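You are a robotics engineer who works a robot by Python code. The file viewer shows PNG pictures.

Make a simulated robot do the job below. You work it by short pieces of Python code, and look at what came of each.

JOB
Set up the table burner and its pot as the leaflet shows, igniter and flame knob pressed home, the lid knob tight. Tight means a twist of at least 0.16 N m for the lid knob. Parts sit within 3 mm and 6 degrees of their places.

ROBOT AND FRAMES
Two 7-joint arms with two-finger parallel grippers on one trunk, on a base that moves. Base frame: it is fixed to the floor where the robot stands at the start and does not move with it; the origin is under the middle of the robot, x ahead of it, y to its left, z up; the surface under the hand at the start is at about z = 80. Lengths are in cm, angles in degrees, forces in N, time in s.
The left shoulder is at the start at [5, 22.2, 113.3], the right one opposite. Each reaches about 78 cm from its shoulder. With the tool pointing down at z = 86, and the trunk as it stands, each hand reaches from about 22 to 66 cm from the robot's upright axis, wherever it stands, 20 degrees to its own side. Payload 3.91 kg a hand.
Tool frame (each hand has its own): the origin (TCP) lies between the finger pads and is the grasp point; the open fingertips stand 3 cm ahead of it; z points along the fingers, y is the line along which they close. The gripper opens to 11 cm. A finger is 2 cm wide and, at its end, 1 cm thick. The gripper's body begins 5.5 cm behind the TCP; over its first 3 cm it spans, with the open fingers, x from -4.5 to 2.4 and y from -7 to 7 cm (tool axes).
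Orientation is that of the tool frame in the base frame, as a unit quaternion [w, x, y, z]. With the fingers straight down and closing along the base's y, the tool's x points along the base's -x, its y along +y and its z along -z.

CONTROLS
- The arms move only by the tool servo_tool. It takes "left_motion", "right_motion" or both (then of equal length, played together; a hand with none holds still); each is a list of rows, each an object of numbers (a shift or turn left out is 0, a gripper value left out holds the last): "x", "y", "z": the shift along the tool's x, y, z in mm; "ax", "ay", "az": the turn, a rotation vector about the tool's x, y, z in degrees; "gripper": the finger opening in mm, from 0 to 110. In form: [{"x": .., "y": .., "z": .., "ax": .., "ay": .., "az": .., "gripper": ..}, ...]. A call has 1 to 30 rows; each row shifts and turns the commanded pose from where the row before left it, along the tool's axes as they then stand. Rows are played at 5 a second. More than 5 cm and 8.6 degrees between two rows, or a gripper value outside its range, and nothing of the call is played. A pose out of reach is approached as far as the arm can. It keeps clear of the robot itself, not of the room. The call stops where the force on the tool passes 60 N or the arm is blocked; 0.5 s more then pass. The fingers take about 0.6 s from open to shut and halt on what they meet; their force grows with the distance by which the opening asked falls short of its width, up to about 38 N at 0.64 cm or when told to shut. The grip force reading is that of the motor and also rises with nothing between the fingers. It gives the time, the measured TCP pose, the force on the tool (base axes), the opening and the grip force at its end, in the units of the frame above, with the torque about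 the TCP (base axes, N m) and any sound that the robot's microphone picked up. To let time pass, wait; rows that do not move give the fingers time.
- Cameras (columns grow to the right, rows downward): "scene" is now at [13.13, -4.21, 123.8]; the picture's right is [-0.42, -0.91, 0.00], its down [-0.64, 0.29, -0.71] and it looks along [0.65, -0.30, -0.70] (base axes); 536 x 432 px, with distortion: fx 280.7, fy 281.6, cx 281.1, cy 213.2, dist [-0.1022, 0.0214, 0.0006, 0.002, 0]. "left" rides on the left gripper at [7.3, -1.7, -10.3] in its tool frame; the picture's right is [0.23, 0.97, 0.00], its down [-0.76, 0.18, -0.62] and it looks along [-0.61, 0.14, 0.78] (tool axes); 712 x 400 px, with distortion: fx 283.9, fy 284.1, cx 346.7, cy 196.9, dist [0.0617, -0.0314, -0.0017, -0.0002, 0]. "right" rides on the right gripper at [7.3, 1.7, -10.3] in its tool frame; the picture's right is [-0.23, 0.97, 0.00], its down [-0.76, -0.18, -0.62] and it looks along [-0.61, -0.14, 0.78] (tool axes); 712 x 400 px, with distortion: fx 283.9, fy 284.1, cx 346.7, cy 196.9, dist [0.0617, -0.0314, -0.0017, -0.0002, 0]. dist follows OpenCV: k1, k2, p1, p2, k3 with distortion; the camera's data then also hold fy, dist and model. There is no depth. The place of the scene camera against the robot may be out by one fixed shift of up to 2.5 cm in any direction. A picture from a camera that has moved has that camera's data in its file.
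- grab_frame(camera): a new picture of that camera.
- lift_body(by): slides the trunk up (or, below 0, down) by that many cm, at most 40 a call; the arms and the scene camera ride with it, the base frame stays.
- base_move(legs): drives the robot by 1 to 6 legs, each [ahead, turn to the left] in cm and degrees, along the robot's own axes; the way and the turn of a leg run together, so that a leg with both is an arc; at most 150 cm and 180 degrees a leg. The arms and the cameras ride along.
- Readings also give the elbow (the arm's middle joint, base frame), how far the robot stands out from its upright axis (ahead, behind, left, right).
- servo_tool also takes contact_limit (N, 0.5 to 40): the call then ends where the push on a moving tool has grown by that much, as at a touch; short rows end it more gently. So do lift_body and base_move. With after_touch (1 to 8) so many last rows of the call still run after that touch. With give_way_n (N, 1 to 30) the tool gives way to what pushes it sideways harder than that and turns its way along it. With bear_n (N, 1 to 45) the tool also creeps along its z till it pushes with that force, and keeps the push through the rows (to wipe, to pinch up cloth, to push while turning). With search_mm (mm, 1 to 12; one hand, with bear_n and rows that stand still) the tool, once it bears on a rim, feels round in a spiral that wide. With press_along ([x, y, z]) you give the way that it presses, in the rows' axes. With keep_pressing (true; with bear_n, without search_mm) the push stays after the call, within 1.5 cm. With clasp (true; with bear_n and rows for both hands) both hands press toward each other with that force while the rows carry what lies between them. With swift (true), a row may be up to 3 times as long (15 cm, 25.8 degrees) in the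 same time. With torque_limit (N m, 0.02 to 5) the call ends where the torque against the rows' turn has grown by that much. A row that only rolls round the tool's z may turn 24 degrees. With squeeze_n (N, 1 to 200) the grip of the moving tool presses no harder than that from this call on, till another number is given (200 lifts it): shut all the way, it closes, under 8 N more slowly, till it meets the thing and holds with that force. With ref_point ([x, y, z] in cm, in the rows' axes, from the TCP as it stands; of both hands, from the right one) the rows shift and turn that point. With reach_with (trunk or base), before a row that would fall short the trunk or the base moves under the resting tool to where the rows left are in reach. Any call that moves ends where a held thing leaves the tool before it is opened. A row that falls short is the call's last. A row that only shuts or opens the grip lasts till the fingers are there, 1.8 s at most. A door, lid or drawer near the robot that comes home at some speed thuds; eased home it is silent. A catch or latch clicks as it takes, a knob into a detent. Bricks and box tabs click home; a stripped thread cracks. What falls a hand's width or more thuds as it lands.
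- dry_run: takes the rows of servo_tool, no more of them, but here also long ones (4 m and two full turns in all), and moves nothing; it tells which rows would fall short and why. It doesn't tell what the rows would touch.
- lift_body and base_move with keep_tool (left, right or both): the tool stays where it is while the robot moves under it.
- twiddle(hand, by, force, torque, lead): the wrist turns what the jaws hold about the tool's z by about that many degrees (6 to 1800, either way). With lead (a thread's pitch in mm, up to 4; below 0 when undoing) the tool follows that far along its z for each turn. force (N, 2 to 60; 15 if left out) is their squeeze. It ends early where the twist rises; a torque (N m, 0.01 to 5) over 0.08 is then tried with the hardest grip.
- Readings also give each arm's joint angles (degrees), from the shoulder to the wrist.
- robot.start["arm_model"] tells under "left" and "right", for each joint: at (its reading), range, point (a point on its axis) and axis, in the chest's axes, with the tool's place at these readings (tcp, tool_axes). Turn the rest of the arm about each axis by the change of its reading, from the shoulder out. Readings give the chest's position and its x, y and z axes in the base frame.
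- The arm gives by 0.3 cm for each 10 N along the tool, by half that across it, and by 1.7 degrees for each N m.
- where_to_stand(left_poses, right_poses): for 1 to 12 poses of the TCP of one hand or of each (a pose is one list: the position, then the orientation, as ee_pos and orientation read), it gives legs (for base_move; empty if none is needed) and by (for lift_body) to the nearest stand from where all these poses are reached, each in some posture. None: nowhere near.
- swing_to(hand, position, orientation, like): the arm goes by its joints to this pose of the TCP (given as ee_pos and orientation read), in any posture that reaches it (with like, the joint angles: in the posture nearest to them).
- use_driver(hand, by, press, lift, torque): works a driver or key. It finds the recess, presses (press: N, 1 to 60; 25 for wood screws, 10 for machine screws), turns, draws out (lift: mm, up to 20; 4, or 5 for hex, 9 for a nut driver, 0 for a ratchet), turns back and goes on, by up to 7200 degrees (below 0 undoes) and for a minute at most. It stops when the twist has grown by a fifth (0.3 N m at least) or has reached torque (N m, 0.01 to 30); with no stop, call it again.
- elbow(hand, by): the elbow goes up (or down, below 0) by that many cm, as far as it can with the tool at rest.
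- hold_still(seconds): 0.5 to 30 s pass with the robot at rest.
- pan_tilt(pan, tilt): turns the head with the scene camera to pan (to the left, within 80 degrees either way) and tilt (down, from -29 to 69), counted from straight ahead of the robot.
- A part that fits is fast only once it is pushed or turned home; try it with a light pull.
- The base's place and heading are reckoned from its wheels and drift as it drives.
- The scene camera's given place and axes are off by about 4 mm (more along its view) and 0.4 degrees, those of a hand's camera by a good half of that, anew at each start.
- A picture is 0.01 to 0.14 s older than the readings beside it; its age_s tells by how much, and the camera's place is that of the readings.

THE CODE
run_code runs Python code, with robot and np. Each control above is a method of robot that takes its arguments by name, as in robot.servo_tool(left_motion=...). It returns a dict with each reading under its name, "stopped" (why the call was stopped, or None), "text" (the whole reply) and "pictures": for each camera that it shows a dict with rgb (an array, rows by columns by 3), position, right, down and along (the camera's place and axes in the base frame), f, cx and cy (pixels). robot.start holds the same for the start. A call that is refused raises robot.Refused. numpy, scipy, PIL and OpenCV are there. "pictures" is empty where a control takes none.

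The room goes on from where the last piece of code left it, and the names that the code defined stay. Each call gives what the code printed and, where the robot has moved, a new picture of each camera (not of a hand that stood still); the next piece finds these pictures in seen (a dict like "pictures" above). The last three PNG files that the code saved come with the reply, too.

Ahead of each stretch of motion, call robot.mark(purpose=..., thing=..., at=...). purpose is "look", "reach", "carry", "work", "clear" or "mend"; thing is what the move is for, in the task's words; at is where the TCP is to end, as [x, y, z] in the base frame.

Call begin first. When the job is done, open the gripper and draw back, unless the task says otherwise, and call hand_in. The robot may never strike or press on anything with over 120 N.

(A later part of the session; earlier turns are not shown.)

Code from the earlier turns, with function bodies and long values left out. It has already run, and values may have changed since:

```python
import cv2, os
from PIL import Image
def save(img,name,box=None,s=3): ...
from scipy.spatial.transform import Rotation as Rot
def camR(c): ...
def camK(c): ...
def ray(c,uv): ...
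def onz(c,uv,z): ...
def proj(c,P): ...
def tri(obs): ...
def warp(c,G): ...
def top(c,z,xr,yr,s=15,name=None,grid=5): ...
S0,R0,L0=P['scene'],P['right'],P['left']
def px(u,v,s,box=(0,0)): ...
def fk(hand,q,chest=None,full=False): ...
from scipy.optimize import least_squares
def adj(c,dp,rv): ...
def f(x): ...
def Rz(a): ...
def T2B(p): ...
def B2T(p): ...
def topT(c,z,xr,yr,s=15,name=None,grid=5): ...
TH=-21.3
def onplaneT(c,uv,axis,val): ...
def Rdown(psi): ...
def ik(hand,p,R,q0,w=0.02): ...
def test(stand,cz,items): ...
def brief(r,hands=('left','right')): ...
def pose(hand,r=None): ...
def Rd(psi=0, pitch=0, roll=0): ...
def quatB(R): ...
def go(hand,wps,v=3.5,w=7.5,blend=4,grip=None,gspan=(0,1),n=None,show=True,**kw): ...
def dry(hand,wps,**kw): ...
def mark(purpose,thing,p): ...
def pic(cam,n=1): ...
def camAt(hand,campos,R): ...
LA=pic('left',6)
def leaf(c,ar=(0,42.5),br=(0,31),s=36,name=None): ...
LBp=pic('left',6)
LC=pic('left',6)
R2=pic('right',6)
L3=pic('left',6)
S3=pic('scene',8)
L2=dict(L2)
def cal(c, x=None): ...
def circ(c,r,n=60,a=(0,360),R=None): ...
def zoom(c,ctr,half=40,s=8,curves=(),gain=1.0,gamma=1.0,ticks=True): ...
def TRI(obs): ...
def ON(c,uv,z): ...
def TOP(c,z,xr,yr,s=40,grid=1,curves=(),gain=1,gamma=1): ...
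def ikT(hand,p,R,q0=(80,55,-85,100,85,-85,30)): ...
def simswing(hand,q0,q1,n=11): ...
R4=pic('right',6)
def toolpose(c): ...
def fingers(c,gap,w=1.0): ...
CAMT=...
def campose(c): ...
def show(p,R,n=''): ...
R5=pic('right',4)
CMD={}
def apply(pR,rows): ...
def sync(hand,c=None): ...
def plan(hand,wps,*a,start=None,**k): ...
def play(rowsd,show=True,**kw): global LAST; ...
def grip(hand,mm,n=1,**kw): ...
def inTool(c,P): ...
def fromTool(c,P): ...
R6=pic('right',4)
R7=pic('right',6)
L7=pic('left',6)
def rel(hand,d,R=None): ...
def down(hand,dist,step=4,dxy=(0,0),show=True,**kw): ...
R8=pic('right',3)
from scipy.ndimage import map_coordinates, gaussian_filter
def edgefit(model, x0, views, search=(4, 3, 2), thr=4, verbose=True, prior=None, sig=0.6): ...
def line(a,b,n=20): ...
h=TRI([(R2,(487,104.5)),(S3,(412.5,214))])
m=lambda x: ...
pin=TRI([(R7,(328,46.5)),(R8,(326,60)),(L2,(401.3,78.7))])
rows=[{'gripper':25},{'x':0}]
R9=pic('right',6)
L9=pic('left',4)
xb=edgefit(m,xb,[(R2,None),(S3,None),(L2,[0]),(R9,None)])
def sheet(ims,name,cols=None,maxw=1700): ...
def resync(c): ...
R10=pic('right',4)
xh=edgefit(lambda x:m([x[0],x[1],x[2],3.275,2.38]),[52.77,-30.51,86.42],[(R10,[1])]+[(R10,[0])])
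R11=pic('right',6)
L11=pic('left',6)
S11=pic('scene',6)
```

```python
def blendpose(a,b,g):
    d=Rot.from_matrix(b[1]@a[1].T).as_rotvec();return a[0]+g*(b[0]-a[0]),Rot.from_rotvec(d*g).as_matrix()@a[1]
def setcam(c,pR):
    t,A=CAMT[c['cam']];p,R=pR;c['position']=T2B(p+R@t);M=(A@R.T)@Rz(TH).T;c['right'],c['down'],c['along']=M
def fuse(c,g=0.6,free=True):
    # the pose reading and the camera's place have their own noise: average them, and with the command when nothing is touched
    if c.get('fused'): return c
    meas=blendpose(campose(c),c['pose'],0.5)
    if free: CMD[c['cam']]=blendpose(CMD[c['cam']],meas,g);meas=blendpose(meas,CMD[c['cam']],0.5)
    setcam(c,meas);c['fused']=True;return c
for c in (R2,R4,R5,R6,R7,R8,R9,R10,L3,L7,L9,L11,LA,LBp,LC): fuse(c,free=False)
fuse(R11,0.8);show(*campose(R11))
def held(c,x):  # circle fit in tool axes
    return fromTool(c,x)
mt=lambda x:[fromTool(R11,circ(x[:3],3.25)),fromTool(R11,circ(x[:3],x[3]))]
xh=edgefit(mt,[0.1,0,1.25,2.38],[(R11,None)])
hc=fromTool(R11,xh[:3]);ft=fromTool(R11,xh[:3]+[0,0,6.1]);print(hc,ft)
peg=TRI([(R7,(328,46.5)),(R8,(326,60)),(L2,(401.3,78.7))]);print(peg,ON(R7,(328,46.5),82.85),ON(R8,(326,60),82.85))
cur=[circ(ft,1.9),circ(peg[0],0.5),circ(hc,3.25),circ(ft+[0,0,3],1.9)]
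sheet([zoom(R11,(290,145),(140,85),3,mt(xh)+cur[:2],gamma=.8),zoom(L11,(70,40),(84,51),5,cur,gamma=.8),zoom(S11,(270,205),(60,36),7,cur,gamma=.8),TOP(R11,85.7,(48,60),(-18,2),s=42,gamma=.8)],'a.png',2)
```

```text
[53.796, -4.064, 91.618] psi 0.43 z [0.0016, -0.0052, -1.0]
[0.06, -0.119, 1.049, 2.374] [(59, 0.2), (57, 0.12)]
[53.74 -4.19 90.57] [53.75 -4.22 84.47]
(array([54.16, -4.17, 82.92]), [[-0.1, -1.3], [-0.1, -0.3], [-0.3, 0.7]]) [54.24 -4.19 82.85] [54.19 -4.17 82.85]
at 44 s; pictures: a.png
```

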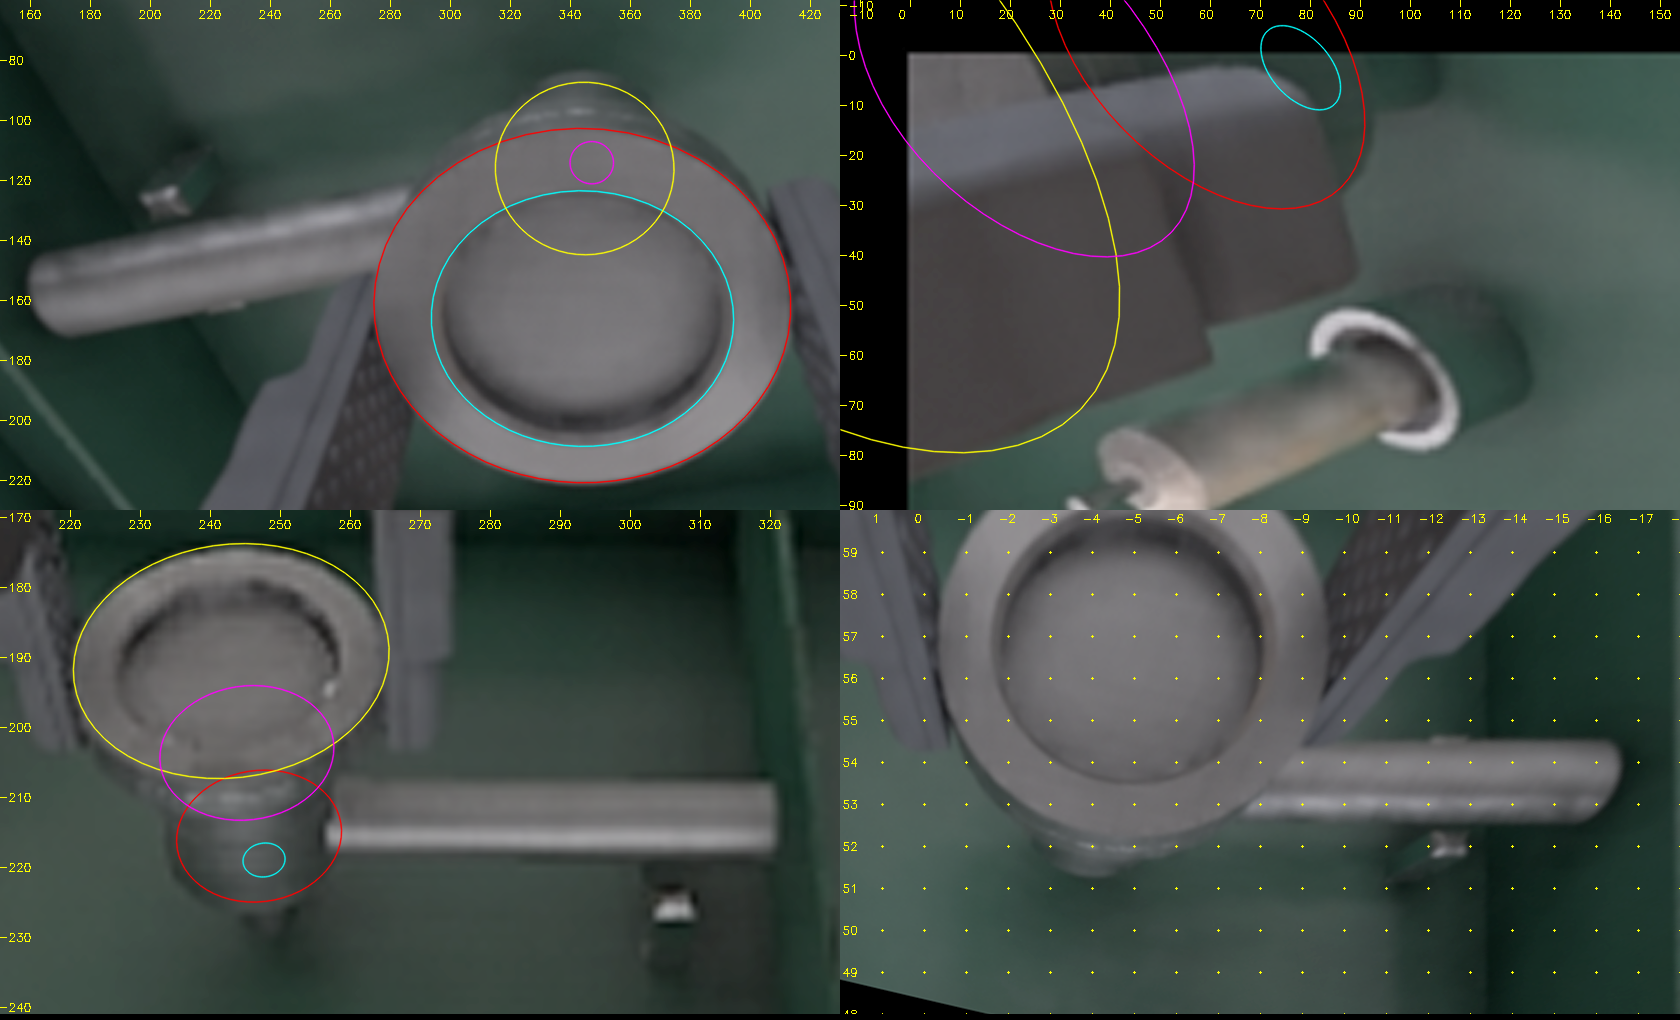

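```python
p,R=CMD['right']
def lower(hand,tgt,R,z_end,step=0.3,lead=2,**kw):
    # first rows finish the sideways correction, the rest go straight down
    p0,R0_=CMD[hand];n=max(lead+1,int(np.ceil((p0[2]-z_end)/step)));rows=[];pp,RR=p0,R0_
    for i in range(1,n+1):
        f=min(1,i/lead);p=np.array([p0[0]+(tgt[0]-p0[0])*f,p0[1]+(tgt[1]-p0[1])*f,p0[2]+(z_end-p0[2])*i/n]);Ri=blendpose((p0,R0_),(p0,R if R is not None else R0_),f)[1]
        d=RR.T@(p-pp)*10;a=np.degrees(Rot.from_matrix(RR.T@Ri).as_rotvec())
        rows.append({k:round(float(x),3) for k,x in zip(('x','y','z','ax','ay','az'),[*d,*a])});pp,RR=p,Ri
    return play({hand:rows},**kw)
lower('right',(p[0]+0.33,p[1]+0.02),Rd(0.4),87.2,step=0.35,contact_limit=6);
```

```text
t=46.6 stopped=stopped in row 12 (right hand): the force on the tool changed by as much as was asked; the commanded pose now lies on the row's line, as far along as the tool got
 right T=[54.23 -4.1  88.1 ] psi=0.6 z=[-0.001, -0.004, -1.0] F=[-0.   -0.54  0.2 ] M=[-0.01 -0.01  0.  ] gap=6.38 gf=30.0 q=[81, 4, -91, 85, -99, 88, -100]
  | right joints allow a turn about the tool's z of: [280.0, -70.0]
  | stopped in row 12 (right hand): the force on the tool changed by as much as was asked; the commanded pose now lies on the row's line, as far along as the tool got
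  cmd-meas [0. 0. 0.] [0. 0. 0.]
at 47 s; pictures: scene, right
```

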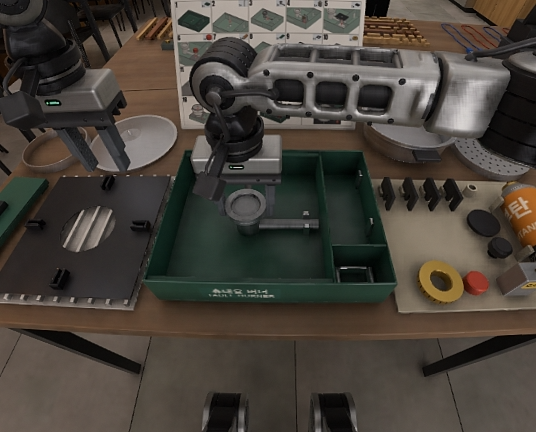

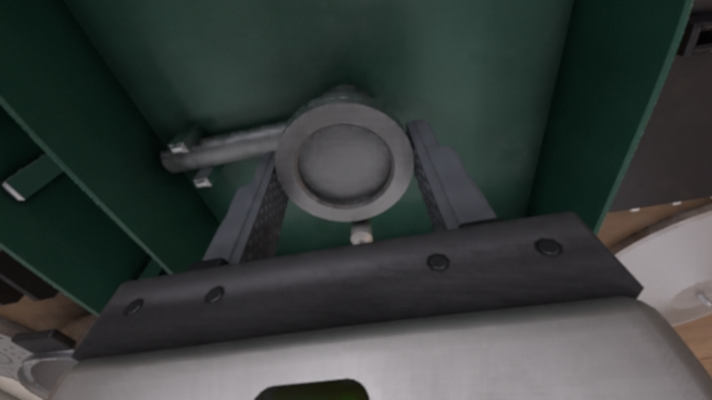

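```python
R12=fuse(pic('right',4),free=False);S12=pic('scene',8)
def rect(c,lu,lv,psi=0,n=14,trim=0.12):
    R=Rz(psi);k=[np.array(c,float)+R@np.array([a*lu/2,b*lv/2,0]) for a,b in ((-1,1),(-1,-1),(1,-1),(1,1))]
    return [line(k[i]+(k[(i+1)%4]-k[i])*trim,k[(i+1)%4]-(k[(i+1)%4]-k[i])*trim,n) for i in range(4)]  # front,right,back,left
sheet([zoom(R2,(327,50),(42,36),8),zoom(S3,(510,275),(42,36),8),zoom(S3,(357,262),(42,36),8,gamma=.7),zoom(R2,(585,20),(42,36),8,gamma=.7)],'a.png',2)
R0['cam']='right'
Image.fromarray(TOP(R0,81.5,(39,51),(-27,-14),s=50,gamma=.7)).save('b.png')
```

```text
at 47 s; pictures: a.png, b.png
```

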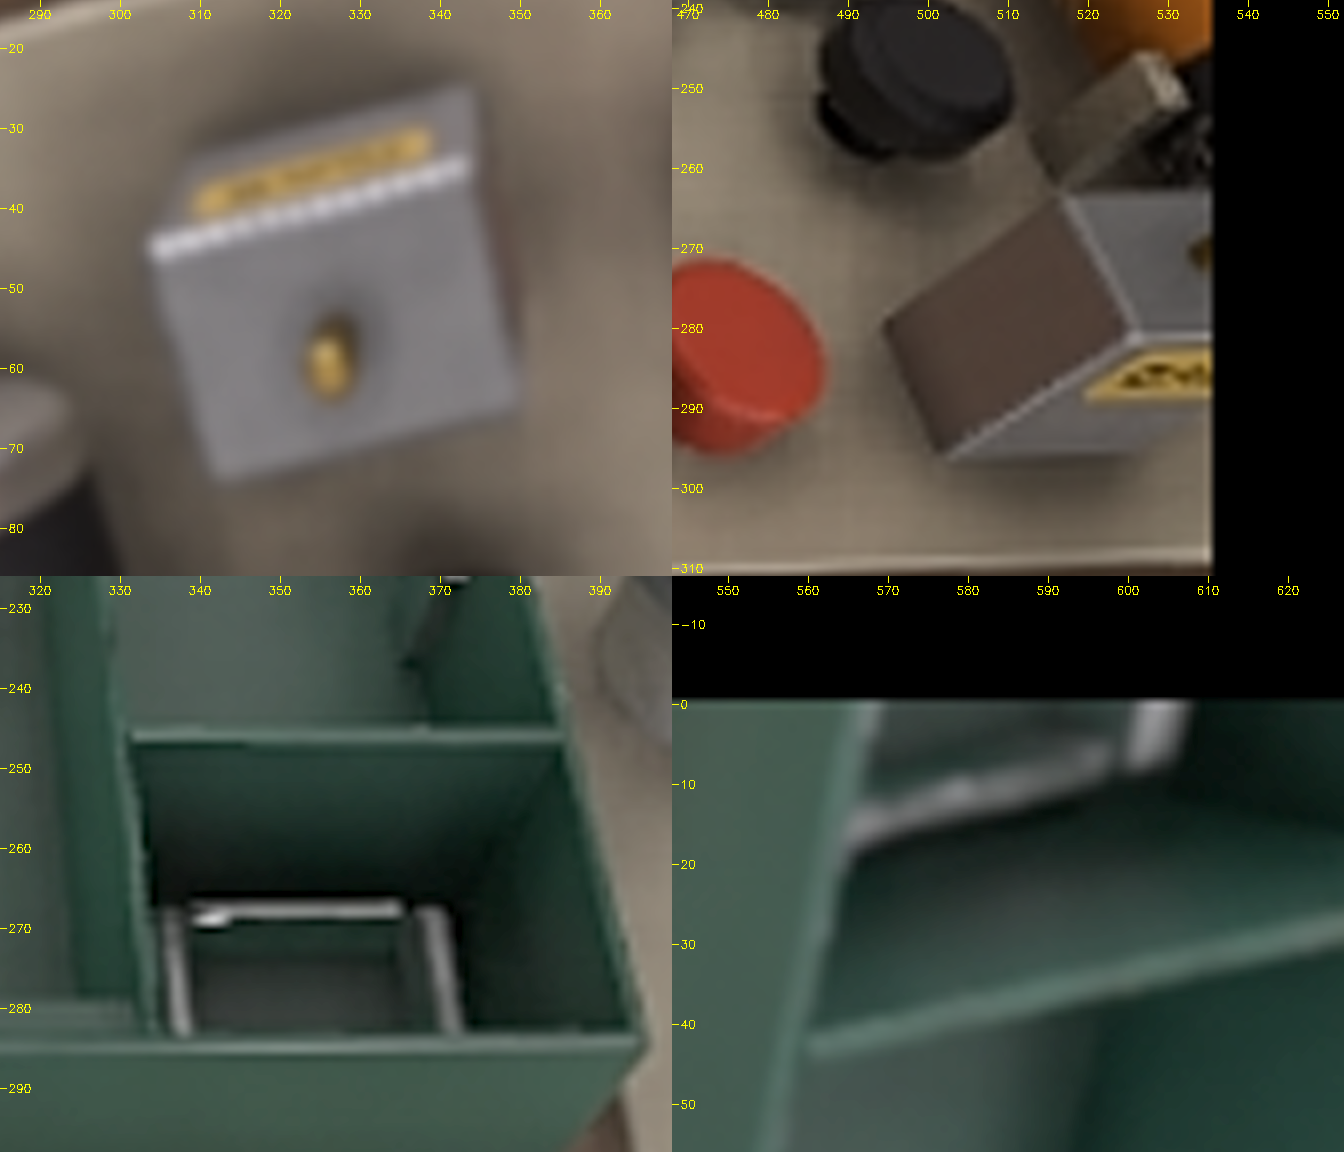

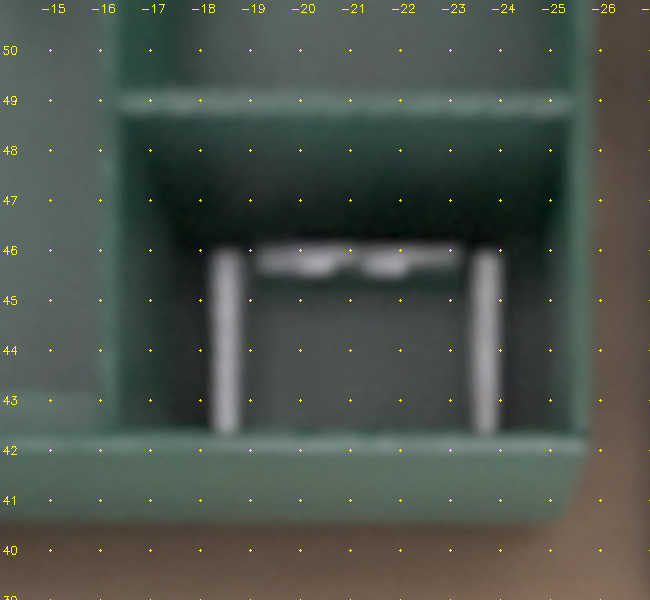

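```python
a=TRI([(R2,(343.5,34)),(S3,(526,281.5))]);b=TRI([(R2,(350,64.8)),(S3,(517,263.3))]);print(a,b)
mv=lambda x:rect(x[:3],x[3],x[4],x[5])
xv=edgefit(mv,[43.3,-46.6,85.9,3,4,0],[(R2,None),(S3,[0,2,3])],prior=[1,1,1,1,1,5])
sheet([TOP(R2,86.75,(39,70),(-28,-12),s=28),TOP(S3,86.75,(39,70),(-28,-12),s=28),TOP(R9,86.75,(39,70),(-28,-12),s=28,gamma=.7),TOP(L2,86.75,(39,70),(-28,-12),s=28)],'a.png',4,1800)
```

```text
(array([ 41.69, -44.49,  85.97]), [[0.0, 0.0], [0.0, 0.0]]) (array([ 44.51, -44.45,  86.07]), [[0.1, 0.2], [0.1, 0.1]])
[43.215, -46.561, 85.911, 2.639, 4.124, 0.507] [(14, 0.05), (14, 0.12), (14, 0.1), (14, 0.11), (4, 0.16), (10, 0.73), (14, 0.1)]
at 47 s; pictures: a.png
```

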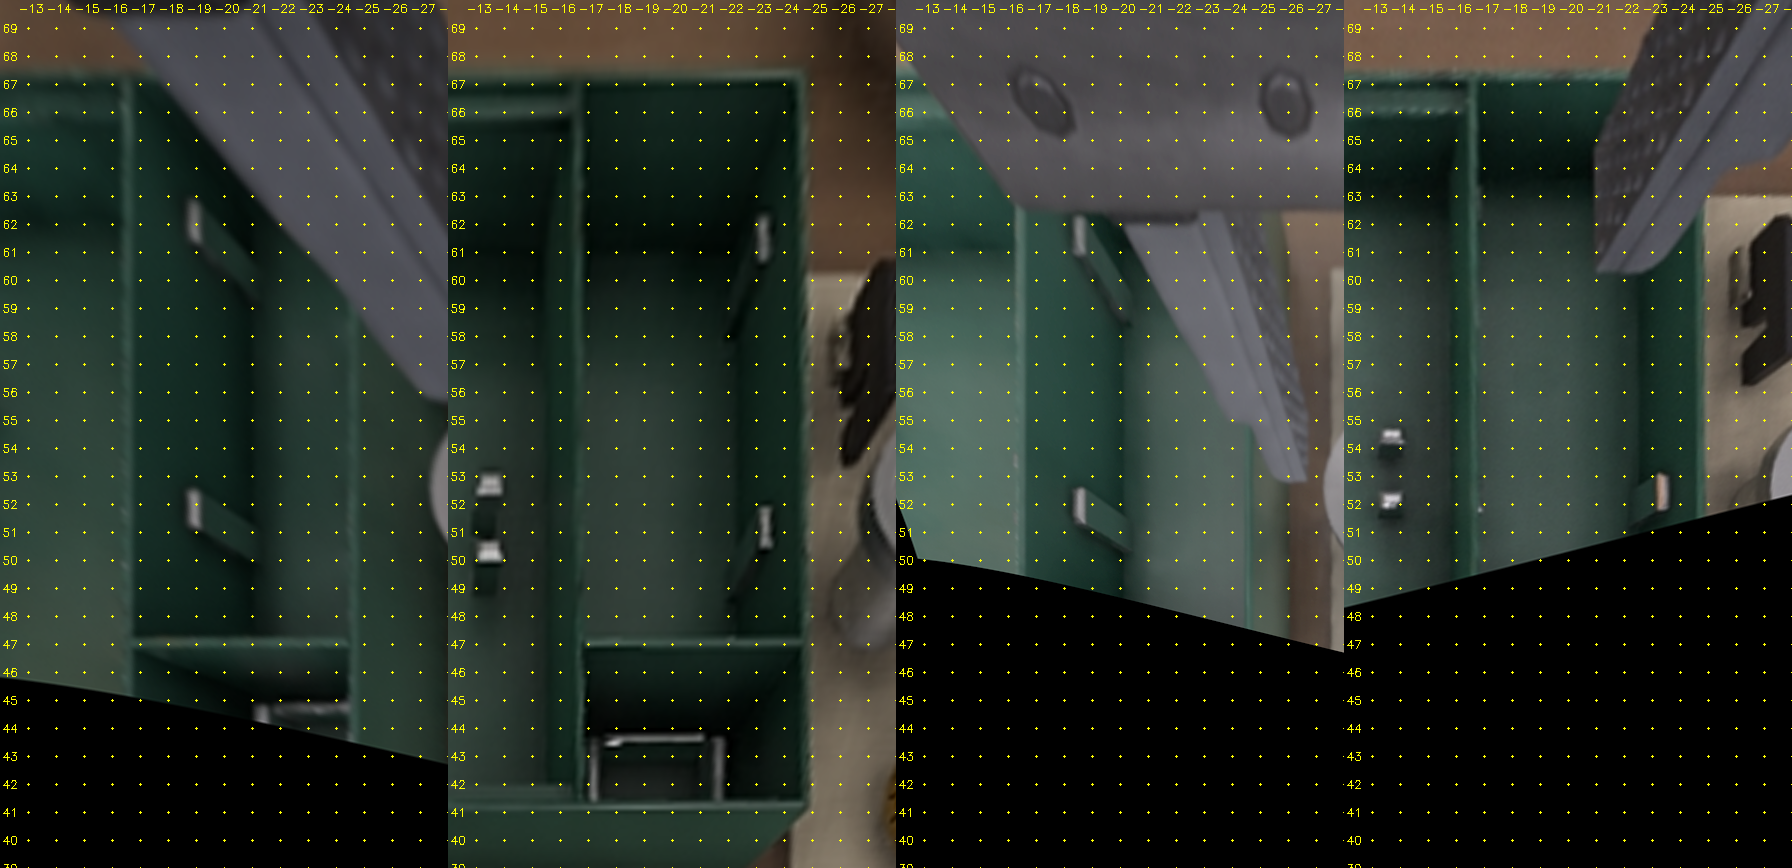

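```python
mark('clear','burner',(54.2,-4.1,94))
play({'right':[{'gripper':76},{'x':0}]},show=False)
mark('reach','valve',(43.15,-46.55,87.1))
go('right',[((54.2,-4.1,95.5),Rd(0.5)),((43.1,-46.55,95.5),Rd(0.4)),((43.1,-46.55,92.5),Rd(0.4))],blend=4,v=4,grip=56,gspan=(0.4,1))
R13=fuse(pic('right',6));show(*campose(R13));S13=pic('scene',8)
xv2=edgefit(lambda x:mv([x[0],x[1],86.0,x[2],x[3],x[4]]),[43.15,-46.55,2.8,4.1,0.4],[(R13,None)])
sheet([zoom(R13,(345,115),(70,55),6,mv([xv2[0],xv2[1],86,*xv2[2:]])),zoom(S13,(275,210),(60,47),7,[circ((54.2,-4.17,86.8),3.28)])],'a.png',2)
```

```text
t=50.9 stopped=None
 right T=[ 42.99 -46.53  92.29] psi=0.5 z=[-0.001, 0.006, -1.0] F=[-1.06 -0.31  0.  ] M=[0.01 0.   0.  ] gap=5.59 gf=0.1 q=[76, 94, -81, 129, -92, 86, -145]
  | right joints allow a turn about the tool's z of: [310.0, -20.0]
  cmd-meas [ 0.11 -0.02  0.21] [-0.34 -0.06 -0.06]
 [43.024, -46.514, 92.313] psi 0.49 z [-0.0016, 0.0044, -1.0]
[-3.493, -85.912, 39.533, 60.537, -28.497] [(0, None), (0, None), (0, None), (0, None)]
at 51 s; pictures: scene, right, a.png
```

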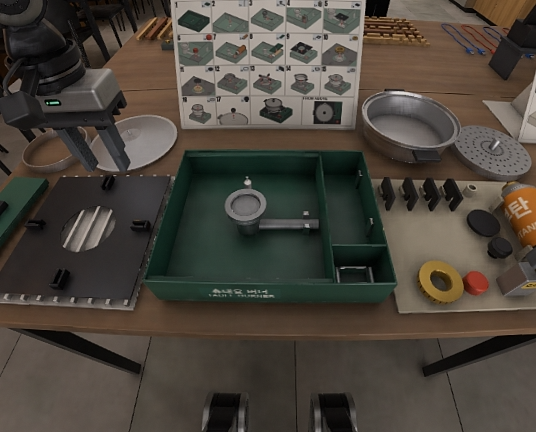

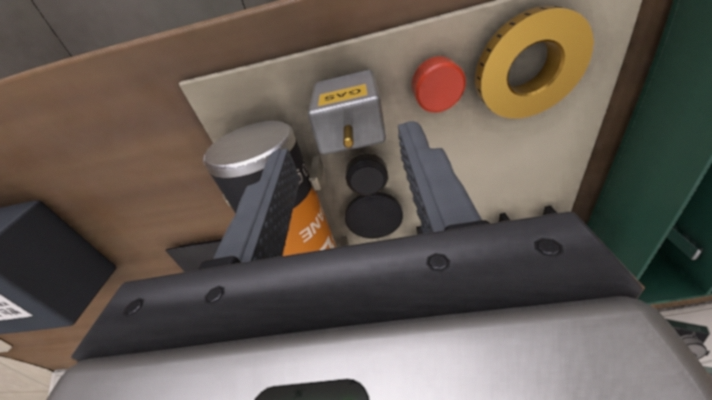

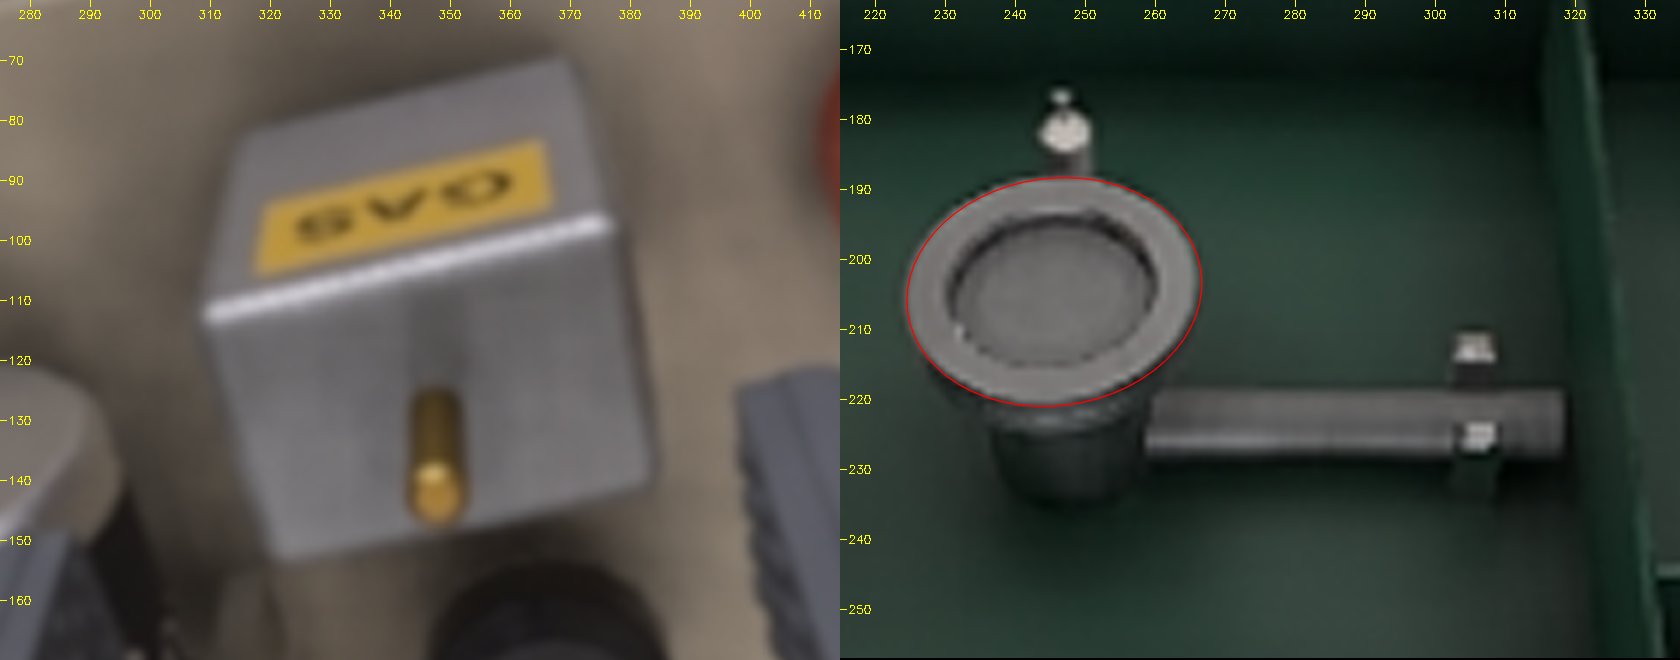

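```python
import inspect
def edgefit(model,x0,views,search=(4,3,2),thr=4,verbose=True,prior=None,sig=0.6):
    x=np.array(x0,float);ims=[gaussian_filter(c['rgb'].astype(float),(sig,sig,0)) for c,_ in views];cams=[cal(c) for c,_ in views]
    for sr in search:
        data=[];cs=model(x)
        for im,cm,(c,idx) in zip(ims,cams,views):
            for k in (range(len(cs)) if idx is None else idx):
                uv=np.nan_to_num(proj(cm,cs[k]),nan=-99);t=np.gradient(uv,axis=0);t/=np.linalg.norm(t,axis=1)[:,None]+1e-9;n=np.stack([-t[:,1],t[:,0]],1)
                s=np.arange(-sr-1,sr+1.01,0.25);q=uv[:,None]+n[:,None]*s[None,:,None]
                pr=np.stack([map_coordinates(im[...,ch],[q[...,1],q[...,0]],order=1,mode='nearest') for ch in range(3)],-1)
                g=np.linalg.norm(pr[:,4:]-pr[:,:-4],axis=-1);ss=s[2:-2]
                gw=g*np.exp(-0.5*(ss/(sr*1.2))**2);j=gw.argmax(1);ok=(j>0)&(j<len(ss)-1)&(g.max(1)>thr)&(uv[:,0]>2)&(uv[:,1]>2)&(uv[:,0]<im.shape[1]-3)&(uv[:,1]<im.shape[0]-3)
                off=np.zeros(len(uv))
                for i in np.where(ok)[0]:
                    a,b=max(0,j[i]-4),min(len(ss),j[i]+5);w=np.maximum(g[i,a:b]-0.6*g[i,j[i]],0);off[i]=(w*ss[a:b]).sum()/w.sum()
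                data.append((cm,k,ok,uv+n*off[:,None],n))
        def f(d):
            xx=x+d;cs=model(xx);o=[np.nan_to_num(((proj(cm,cs[k])-e)*n).sum(1)[ok],nan=50) for cm,k,ok,e,n in data]
            o.append((xx-np.array(x0))/np.array(prior if prior is not None else 5.0))
            return np.concatenate(o)
        d=least_squares(f,x*0,loss='soft_l1',f_scale=0.5,x_scale=0.2).x
        x=x+least_squares(f,d,loss='cauchy',f_scale=0.4,x_scale=0.1).x
    if verbose:
        cs=model(x);print(np.round(x,3).tolist(),[(int(ok.sum()),round(float(np.median(np.abs(((proj(cm,cs[k])-e)*n).sum(1)[ok]))),2) if ok.any() else None) for cm,k,ok,e,n in data])
    return x
xv2=edgefit(lambda x:mv([x[0],x[1],86.0,x[2],x[3],x[4]]),[43.15,-46.55,2.8,4.1,0.4],[(R13,None)])
for uv in [(308,111),(377.5,95.5),(384,141),(321.5,154)]: print(ON(R13,uv,86.0))
print('base',ON(R13,(315,82.5),80.2),ON(R13,(370,68.8),80.2))
print('spindle top',TRI([(R13,(347.7,143)),(R2,(326.3,61))]),ON(R13,(347.7,143),88.6))
```

```text
[43.183, -46.414, 2.99, 4.332, -0.006] [(14, 0.1), (14, 0.28), (14, 0.25), (14, 0.05)]
[ 41.71 -48.57  86.  ]
[ 41.72 -44.37  86.  ]
[ 44.67 -44.4   86.  ]
[ 44.69 -48.59  86.  ]
base [ 41.81 -48.65  80.2 ] [ 41.78 -44.43  80.2 ]
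spindle top (array([ 43.13, -46.49,  88.25]), [[-0.3, 0.1], [0.2, -0.1]]) [ 42.95 -46.43  88.6 ]
at 51 s; pictures: none, as the robot has not moved
```

```python
go('right',[((43.18,-46.38,90.5),Rd(0.1)),((43.18,-46.38,87.15),Rd(0.1))],v=2.5,contact_limit=8,show=False)
grip('right',0,squeeze_n=30)
R14=fuse(pic('right',4));show(*campose(R14))
mark('carry','valve',(44.2,-20.5,87.5))
go('right',[((43.18,-46.38,97.5),None),((44.15,-20.45,97.5),Rd(0.2)),((44.15,-20.45,94.6),Rd(0.2))],blend=3,v=4)
R15=fuse(pic('right',6));S15=pic('scene',6);show(*campose(R15))
def mvt(c): return lambda x:[fromTool(c,k) for k in rect(x[:3],3.0,4.25,x[3])]
xt=edgefit(mvt(R15),[0,-0.1,1.15,0],[(R15,[0,2,1,3])],prior=[1,1,0.1,2])
vc=fromTool(R15,xt[:3]);print(vc)
sheet([zoom(R15,(345,120),(140,110),3,mvt(R15)(xt),gamma=.7),TOP(R15,86.95,(38,50),(-28,-13),s=55,gamma=.7)],'a.png',2)
```

```text
t=54.1 stopped=None
 right T=[ 43.14 -46.47  87.08] psi=0.1 z=[-0.001, 0.004, -1.0] F=[-0.17 -0.39 -0.9 ] M=[-0.05  0.01  0.  ] gap=4.33 gf=30.7 q=[69, 91, -86, 127, -99, 77, -143]
  | right joints allow a turn about the tool's z of: [310.0, -20.0]
  cmd-meas [0.04 0.09 0.07] [-0.23 -0.04  0.  ]
 [43.212, -46.459, 87.068] psi 0.04 z [-0.002, 0.0026, -1.0]
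t=56.9 stopped=None
 right T=[ 44.12 -20.4   94.87] psi=-0.0 z=[-0.001, 0.006, -1.0] F=[ 0.01 -0.85 -1.3 ] M=[ 0.03  0.01 -0.02] gap=4.33 gf=30.7 q=[86, 40, -84, 130, -90, 95, -89]
  | right joints allow a turn about the tool's z of: [260.0, -80.0]
  cmd-meas [ 0.03 -0.05 -0.27] [-0.34 -0.06  0.21]
 [44.135, -20.43, 94.792] psi 0.01 z [-0.0016, 0.0047, -1.0]
[0.121, -0.003, 0.815, -0.313] [(14, 0.14), (14, 0.05), (14, 0.12), (14, 0.48)]
[ 44.01 -20.43  93.98]
at 57 s; pictures: scene, right, a.png
```

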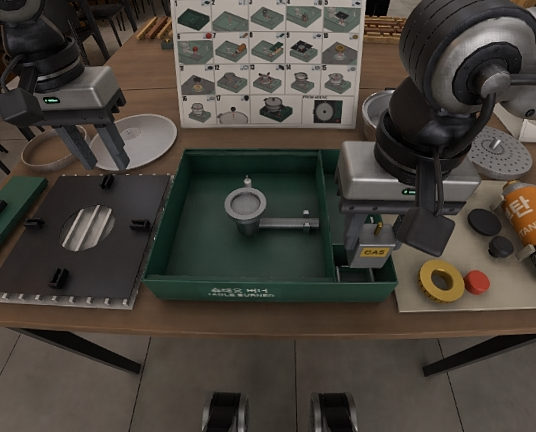

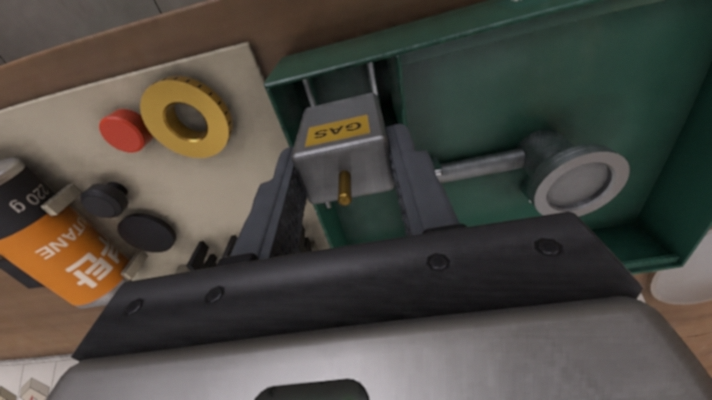

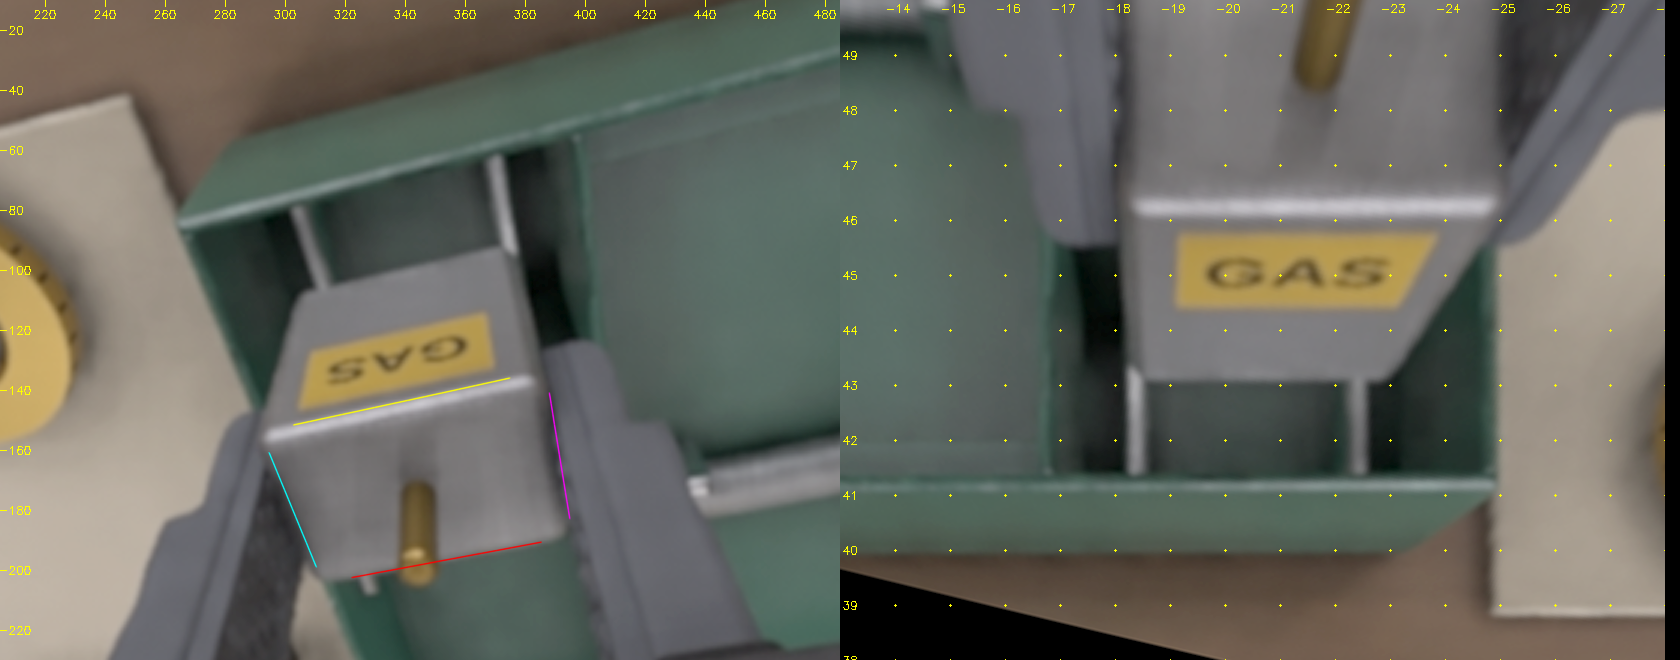

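```python
L15=pic('left',4)
d=cv2.phaseCorrelate(L7['rgb'][100:170,120:260].mean(2),L15['rgb'][100:170,120:260].mean(2));print(d)
print(cal(S3)['position'],cal(S15)['position'],cal(R15)['position'],cal(R2)['position'])
sheet([TOP(R4,80.6,(52,64),(-73,-60),s=45,gamma=.6),TOP(R5,80.6,(52,64),(-73,-60),s=45,gamma=.6),TOP(S13,82.2,(41,53),(-27,-14),s=45,gamma=.6),TOP(R2,82.2,(41,53),(-27,-14),s=45,gamma=.6),TOP(R15,82.2,(41,53),(-27,-14),s=45,gamma=.6),TOP(S13,86.95,(38,50),(-27,-14),s=45,gamma=.6)],'a.png',3,1800)
```

```text
((-0.15334656101268251, -0.04315876558136722), 0.9446511090517775)
[ 26.51  -9.73 120.81] [ 26.51  -9.74 120.21] [ 36.86 -18.78 105.08] [ 36.69 -43.06 117.88]
at 57 s; pictures: a.png
```

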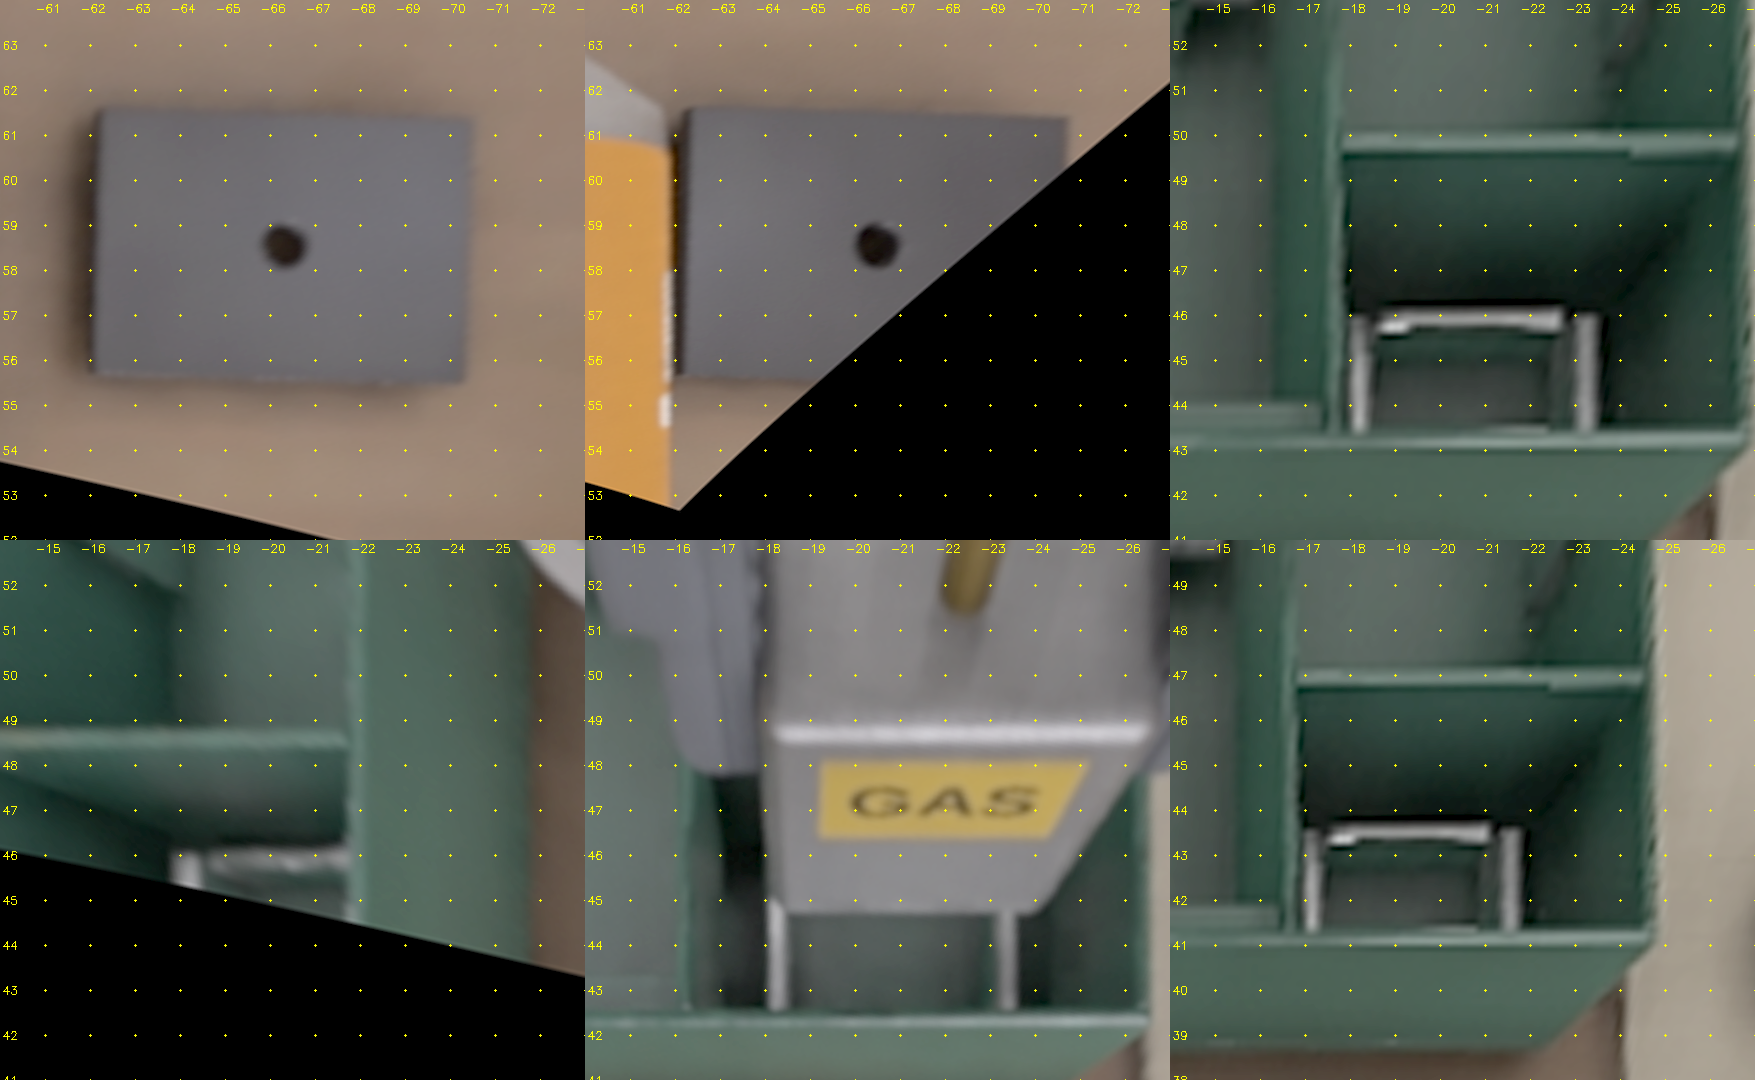

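```python
p,R=CMD['right'];show(p,R)
lower('right',(p[0]-0.17,p[1]-0.15),Rd(0.2),86.9,step=0.45,contact_limit=6);
```

```text
[44.139, -20.435, 94.744] psi 0.06 z [-0.0012, 0.0035, -1.0]
t=61.0 stopped=stopped in row 18 (right hand): the force on the tool changed by as much as was asked; the commanded pose now lies on the row's line, as far along as the tool got
 right T=[ 44.12 -20.57  87.63] psi=0.3 z=[0.007, -0.003, -1.0] F=[ 0.56  0.22 -1.1 ] M=[-0.01 -0.05 -0.03] gap=4.33 gf=30.3 q=[77, 40, -91, 129, -104, 89, -90]
  | right joints allow a turn about the tool's z of: [270.0, -80.0]
  | stopped in row 18 (right hand): the force on the tool changed by as much as was asked; the commanded pose now lies on the row's line, as far along as the tool got
  cmd-meas [0. 0. 0.] [0. 0. 0.]
at 61 s; pictures: scene, right
```

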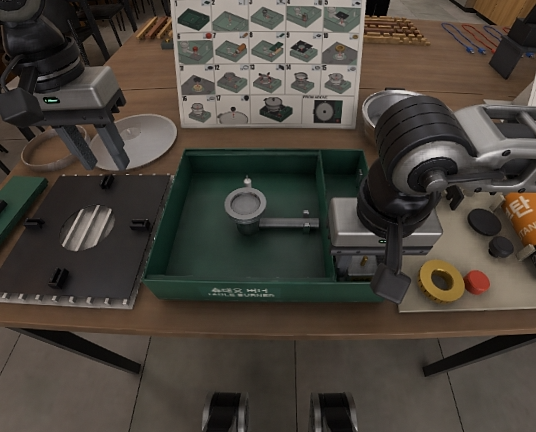

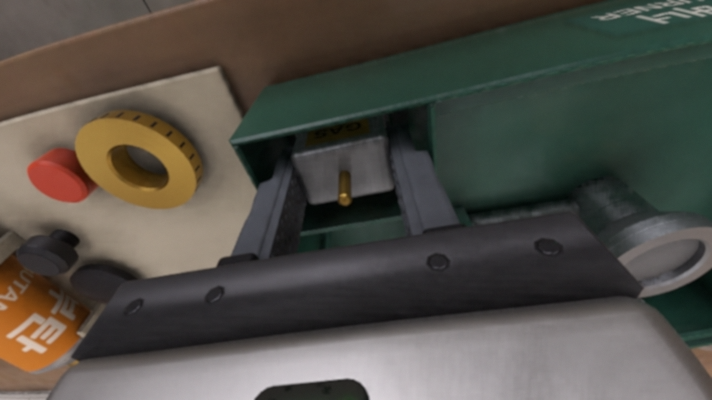

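```python
R16=fuse(pic('right',4),free=False);CMD['right']=campose(R16)
mark('clear','valve',(44.1,-20.6,94))
play({'right':[{'gripper':51},{'x':0}]},show=False)
mark('reach','valve cover plate',(58.5,-66,83.4))
p=CMD['right'][0]
go('right',[((p[0],p[1],96),Rd(0)),((58.5,-66,96),Rd(-91.5)),((58.5,-66,88.5),Rd(-91.5))],blend=4,v=4,grip=76,gspan=(0.35,1))
R17=fuse(pic('right',6));show(*campose(R17));S17=pic('scene',8)
xp=edgefit(lambda x:rect(x[:3],x[3],x[4],x[5])+[circ(x[:3],x[6],30)],[58.5,-66.1,80.9,5.85,8.15,-1.5,0.5],[(R17,None),(R4,None),(R5,[2,3,4])])
cur=rect(xp[:3],xp[3],xp[4],xp[5])
sheet([zoom(R17,(345,120),(90,80),5,cur,gamma=.6),zoom(R5,(55,120),(90,80),5,gamma=.6)],'a.png',2)
```

```text
t=65.9 stopped=None
 right T=[ 58.38 -65.91  88.01] psi=-91.3 z=[-0.008, -0.004, -1.0] F=[ 0.02 -0.32 -0.2 ] M=[-0.    0.01  0.  ] gap=7.63 gf=0.0 q=[75, 69, -79, 59, -93, 84, -98]
  | right joints allow a turn about the tool's z of: [270.0, -70.0]
  cmd-meas [ 0.12 -0.09  0.49] [ 0.24 -0.45 -0.21]
 [58.424, -65.891, 88.105] psi -91.35 z [-0.0056, -0.0034, -1.0]
[58.459, -65.892, 81.068, 5.832, 8.076, -1.872, 0.477] [(14, 0.46), (14, 0.3), (14, 0.13), (14, 0.23), (30, 0.55), (14, 0.19), (14, 0.9), (14, 0.82), (14, 0.25), (30, 0.48), (14, 0.26), (14, 0.67), (30, 0.11)]
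at 66 s; pictures: scene, right, a.png
```

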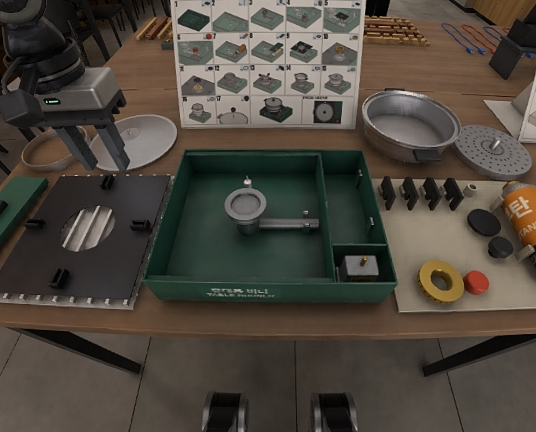

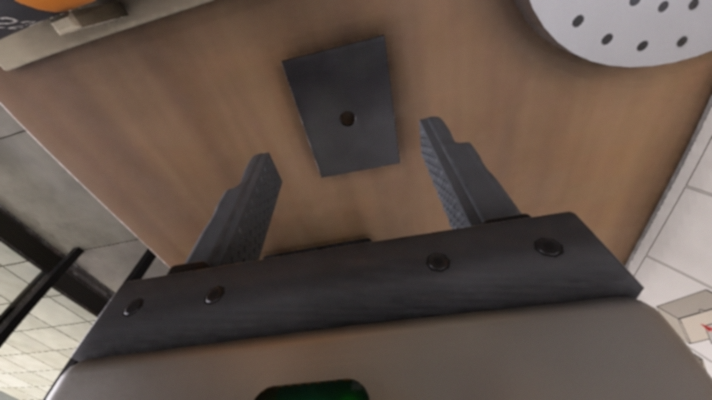

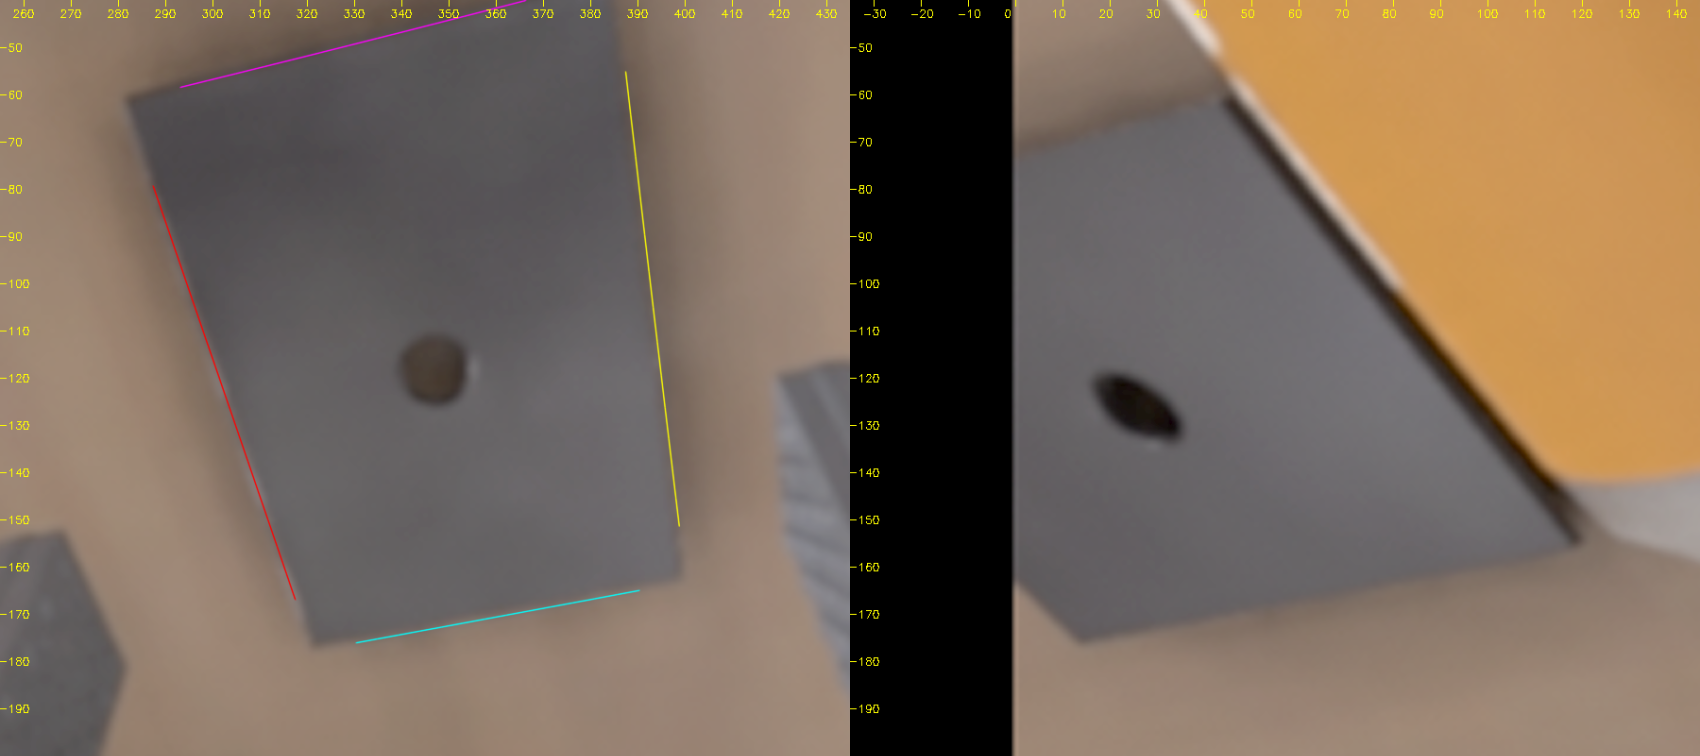

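```python
CMD['right']=blendpose(CMD['right'],campose(R17),0.8)
x17=edgefit(lambda x:rect([x[0],x[1],81.05],x[2],x[3],x[4])+[circ([x[0],x[1],81.05],x[5],30)],[*xp[:2],*xp[3:]],[(R17,None)])
tg=np.array([x17[0]+0.06,x17[1]]);Rg=Rd(-90+x17[4])
go('right',[((*tg,86),Rg),((*tg,83.55),Rg)],v=2,contact_limit=5)
grip('right',0,squeeze_n=18)
R18=fuse(pic('right',4));show(*campose(R18))
```

```text
[58.446, -65.884, 5.806, 8.059, -2.125, 0.498] [(14, 0.32), (14, 0.13), (14, 0.32), (14, 0.19), (30, 0.22)]
t=68.2 stopped=None
 right T=[ 58.24 -65.91  83.64] psi=-92.3 z=[0.001, 0.002, -1.0] F=[ 0.93  0.36 -0.2 ] M=[-0.02 -0.01  0.02] gap=7.63 gf=0.1 q=[69, 67, -80, 56, -91, 78, -99]
  | right joints allow a turn about the tool's z of: [270.0, -70.0]
  cmd-meas [ 0.27  0.02 -0.09] [-0.09  0.07  0.15]
t=69.5 stopped=None
 right T=[ 58.24 -65.89  83.63] psi=-92.3 z=[0.001, 0.002, -1.0] F=[-0.5  -0.09 -0.3 ] M=[-0.06 -0.    0.  ] gap=5.87 gf=15.5 q=[69, 67, -80, 56, -91, 78, -99]
  | right joints allow a turn about the tool's z of: [270.0, -70.0]
  cmd-meas [ 0.26  0.01 -0.08] [-0.09  0.07  0.15]
 [58.368, -65.865, 83.557] psi -92.24 z [0.0012, 0.0022, -1.0]
at 70 s; pictures: scene, right
```

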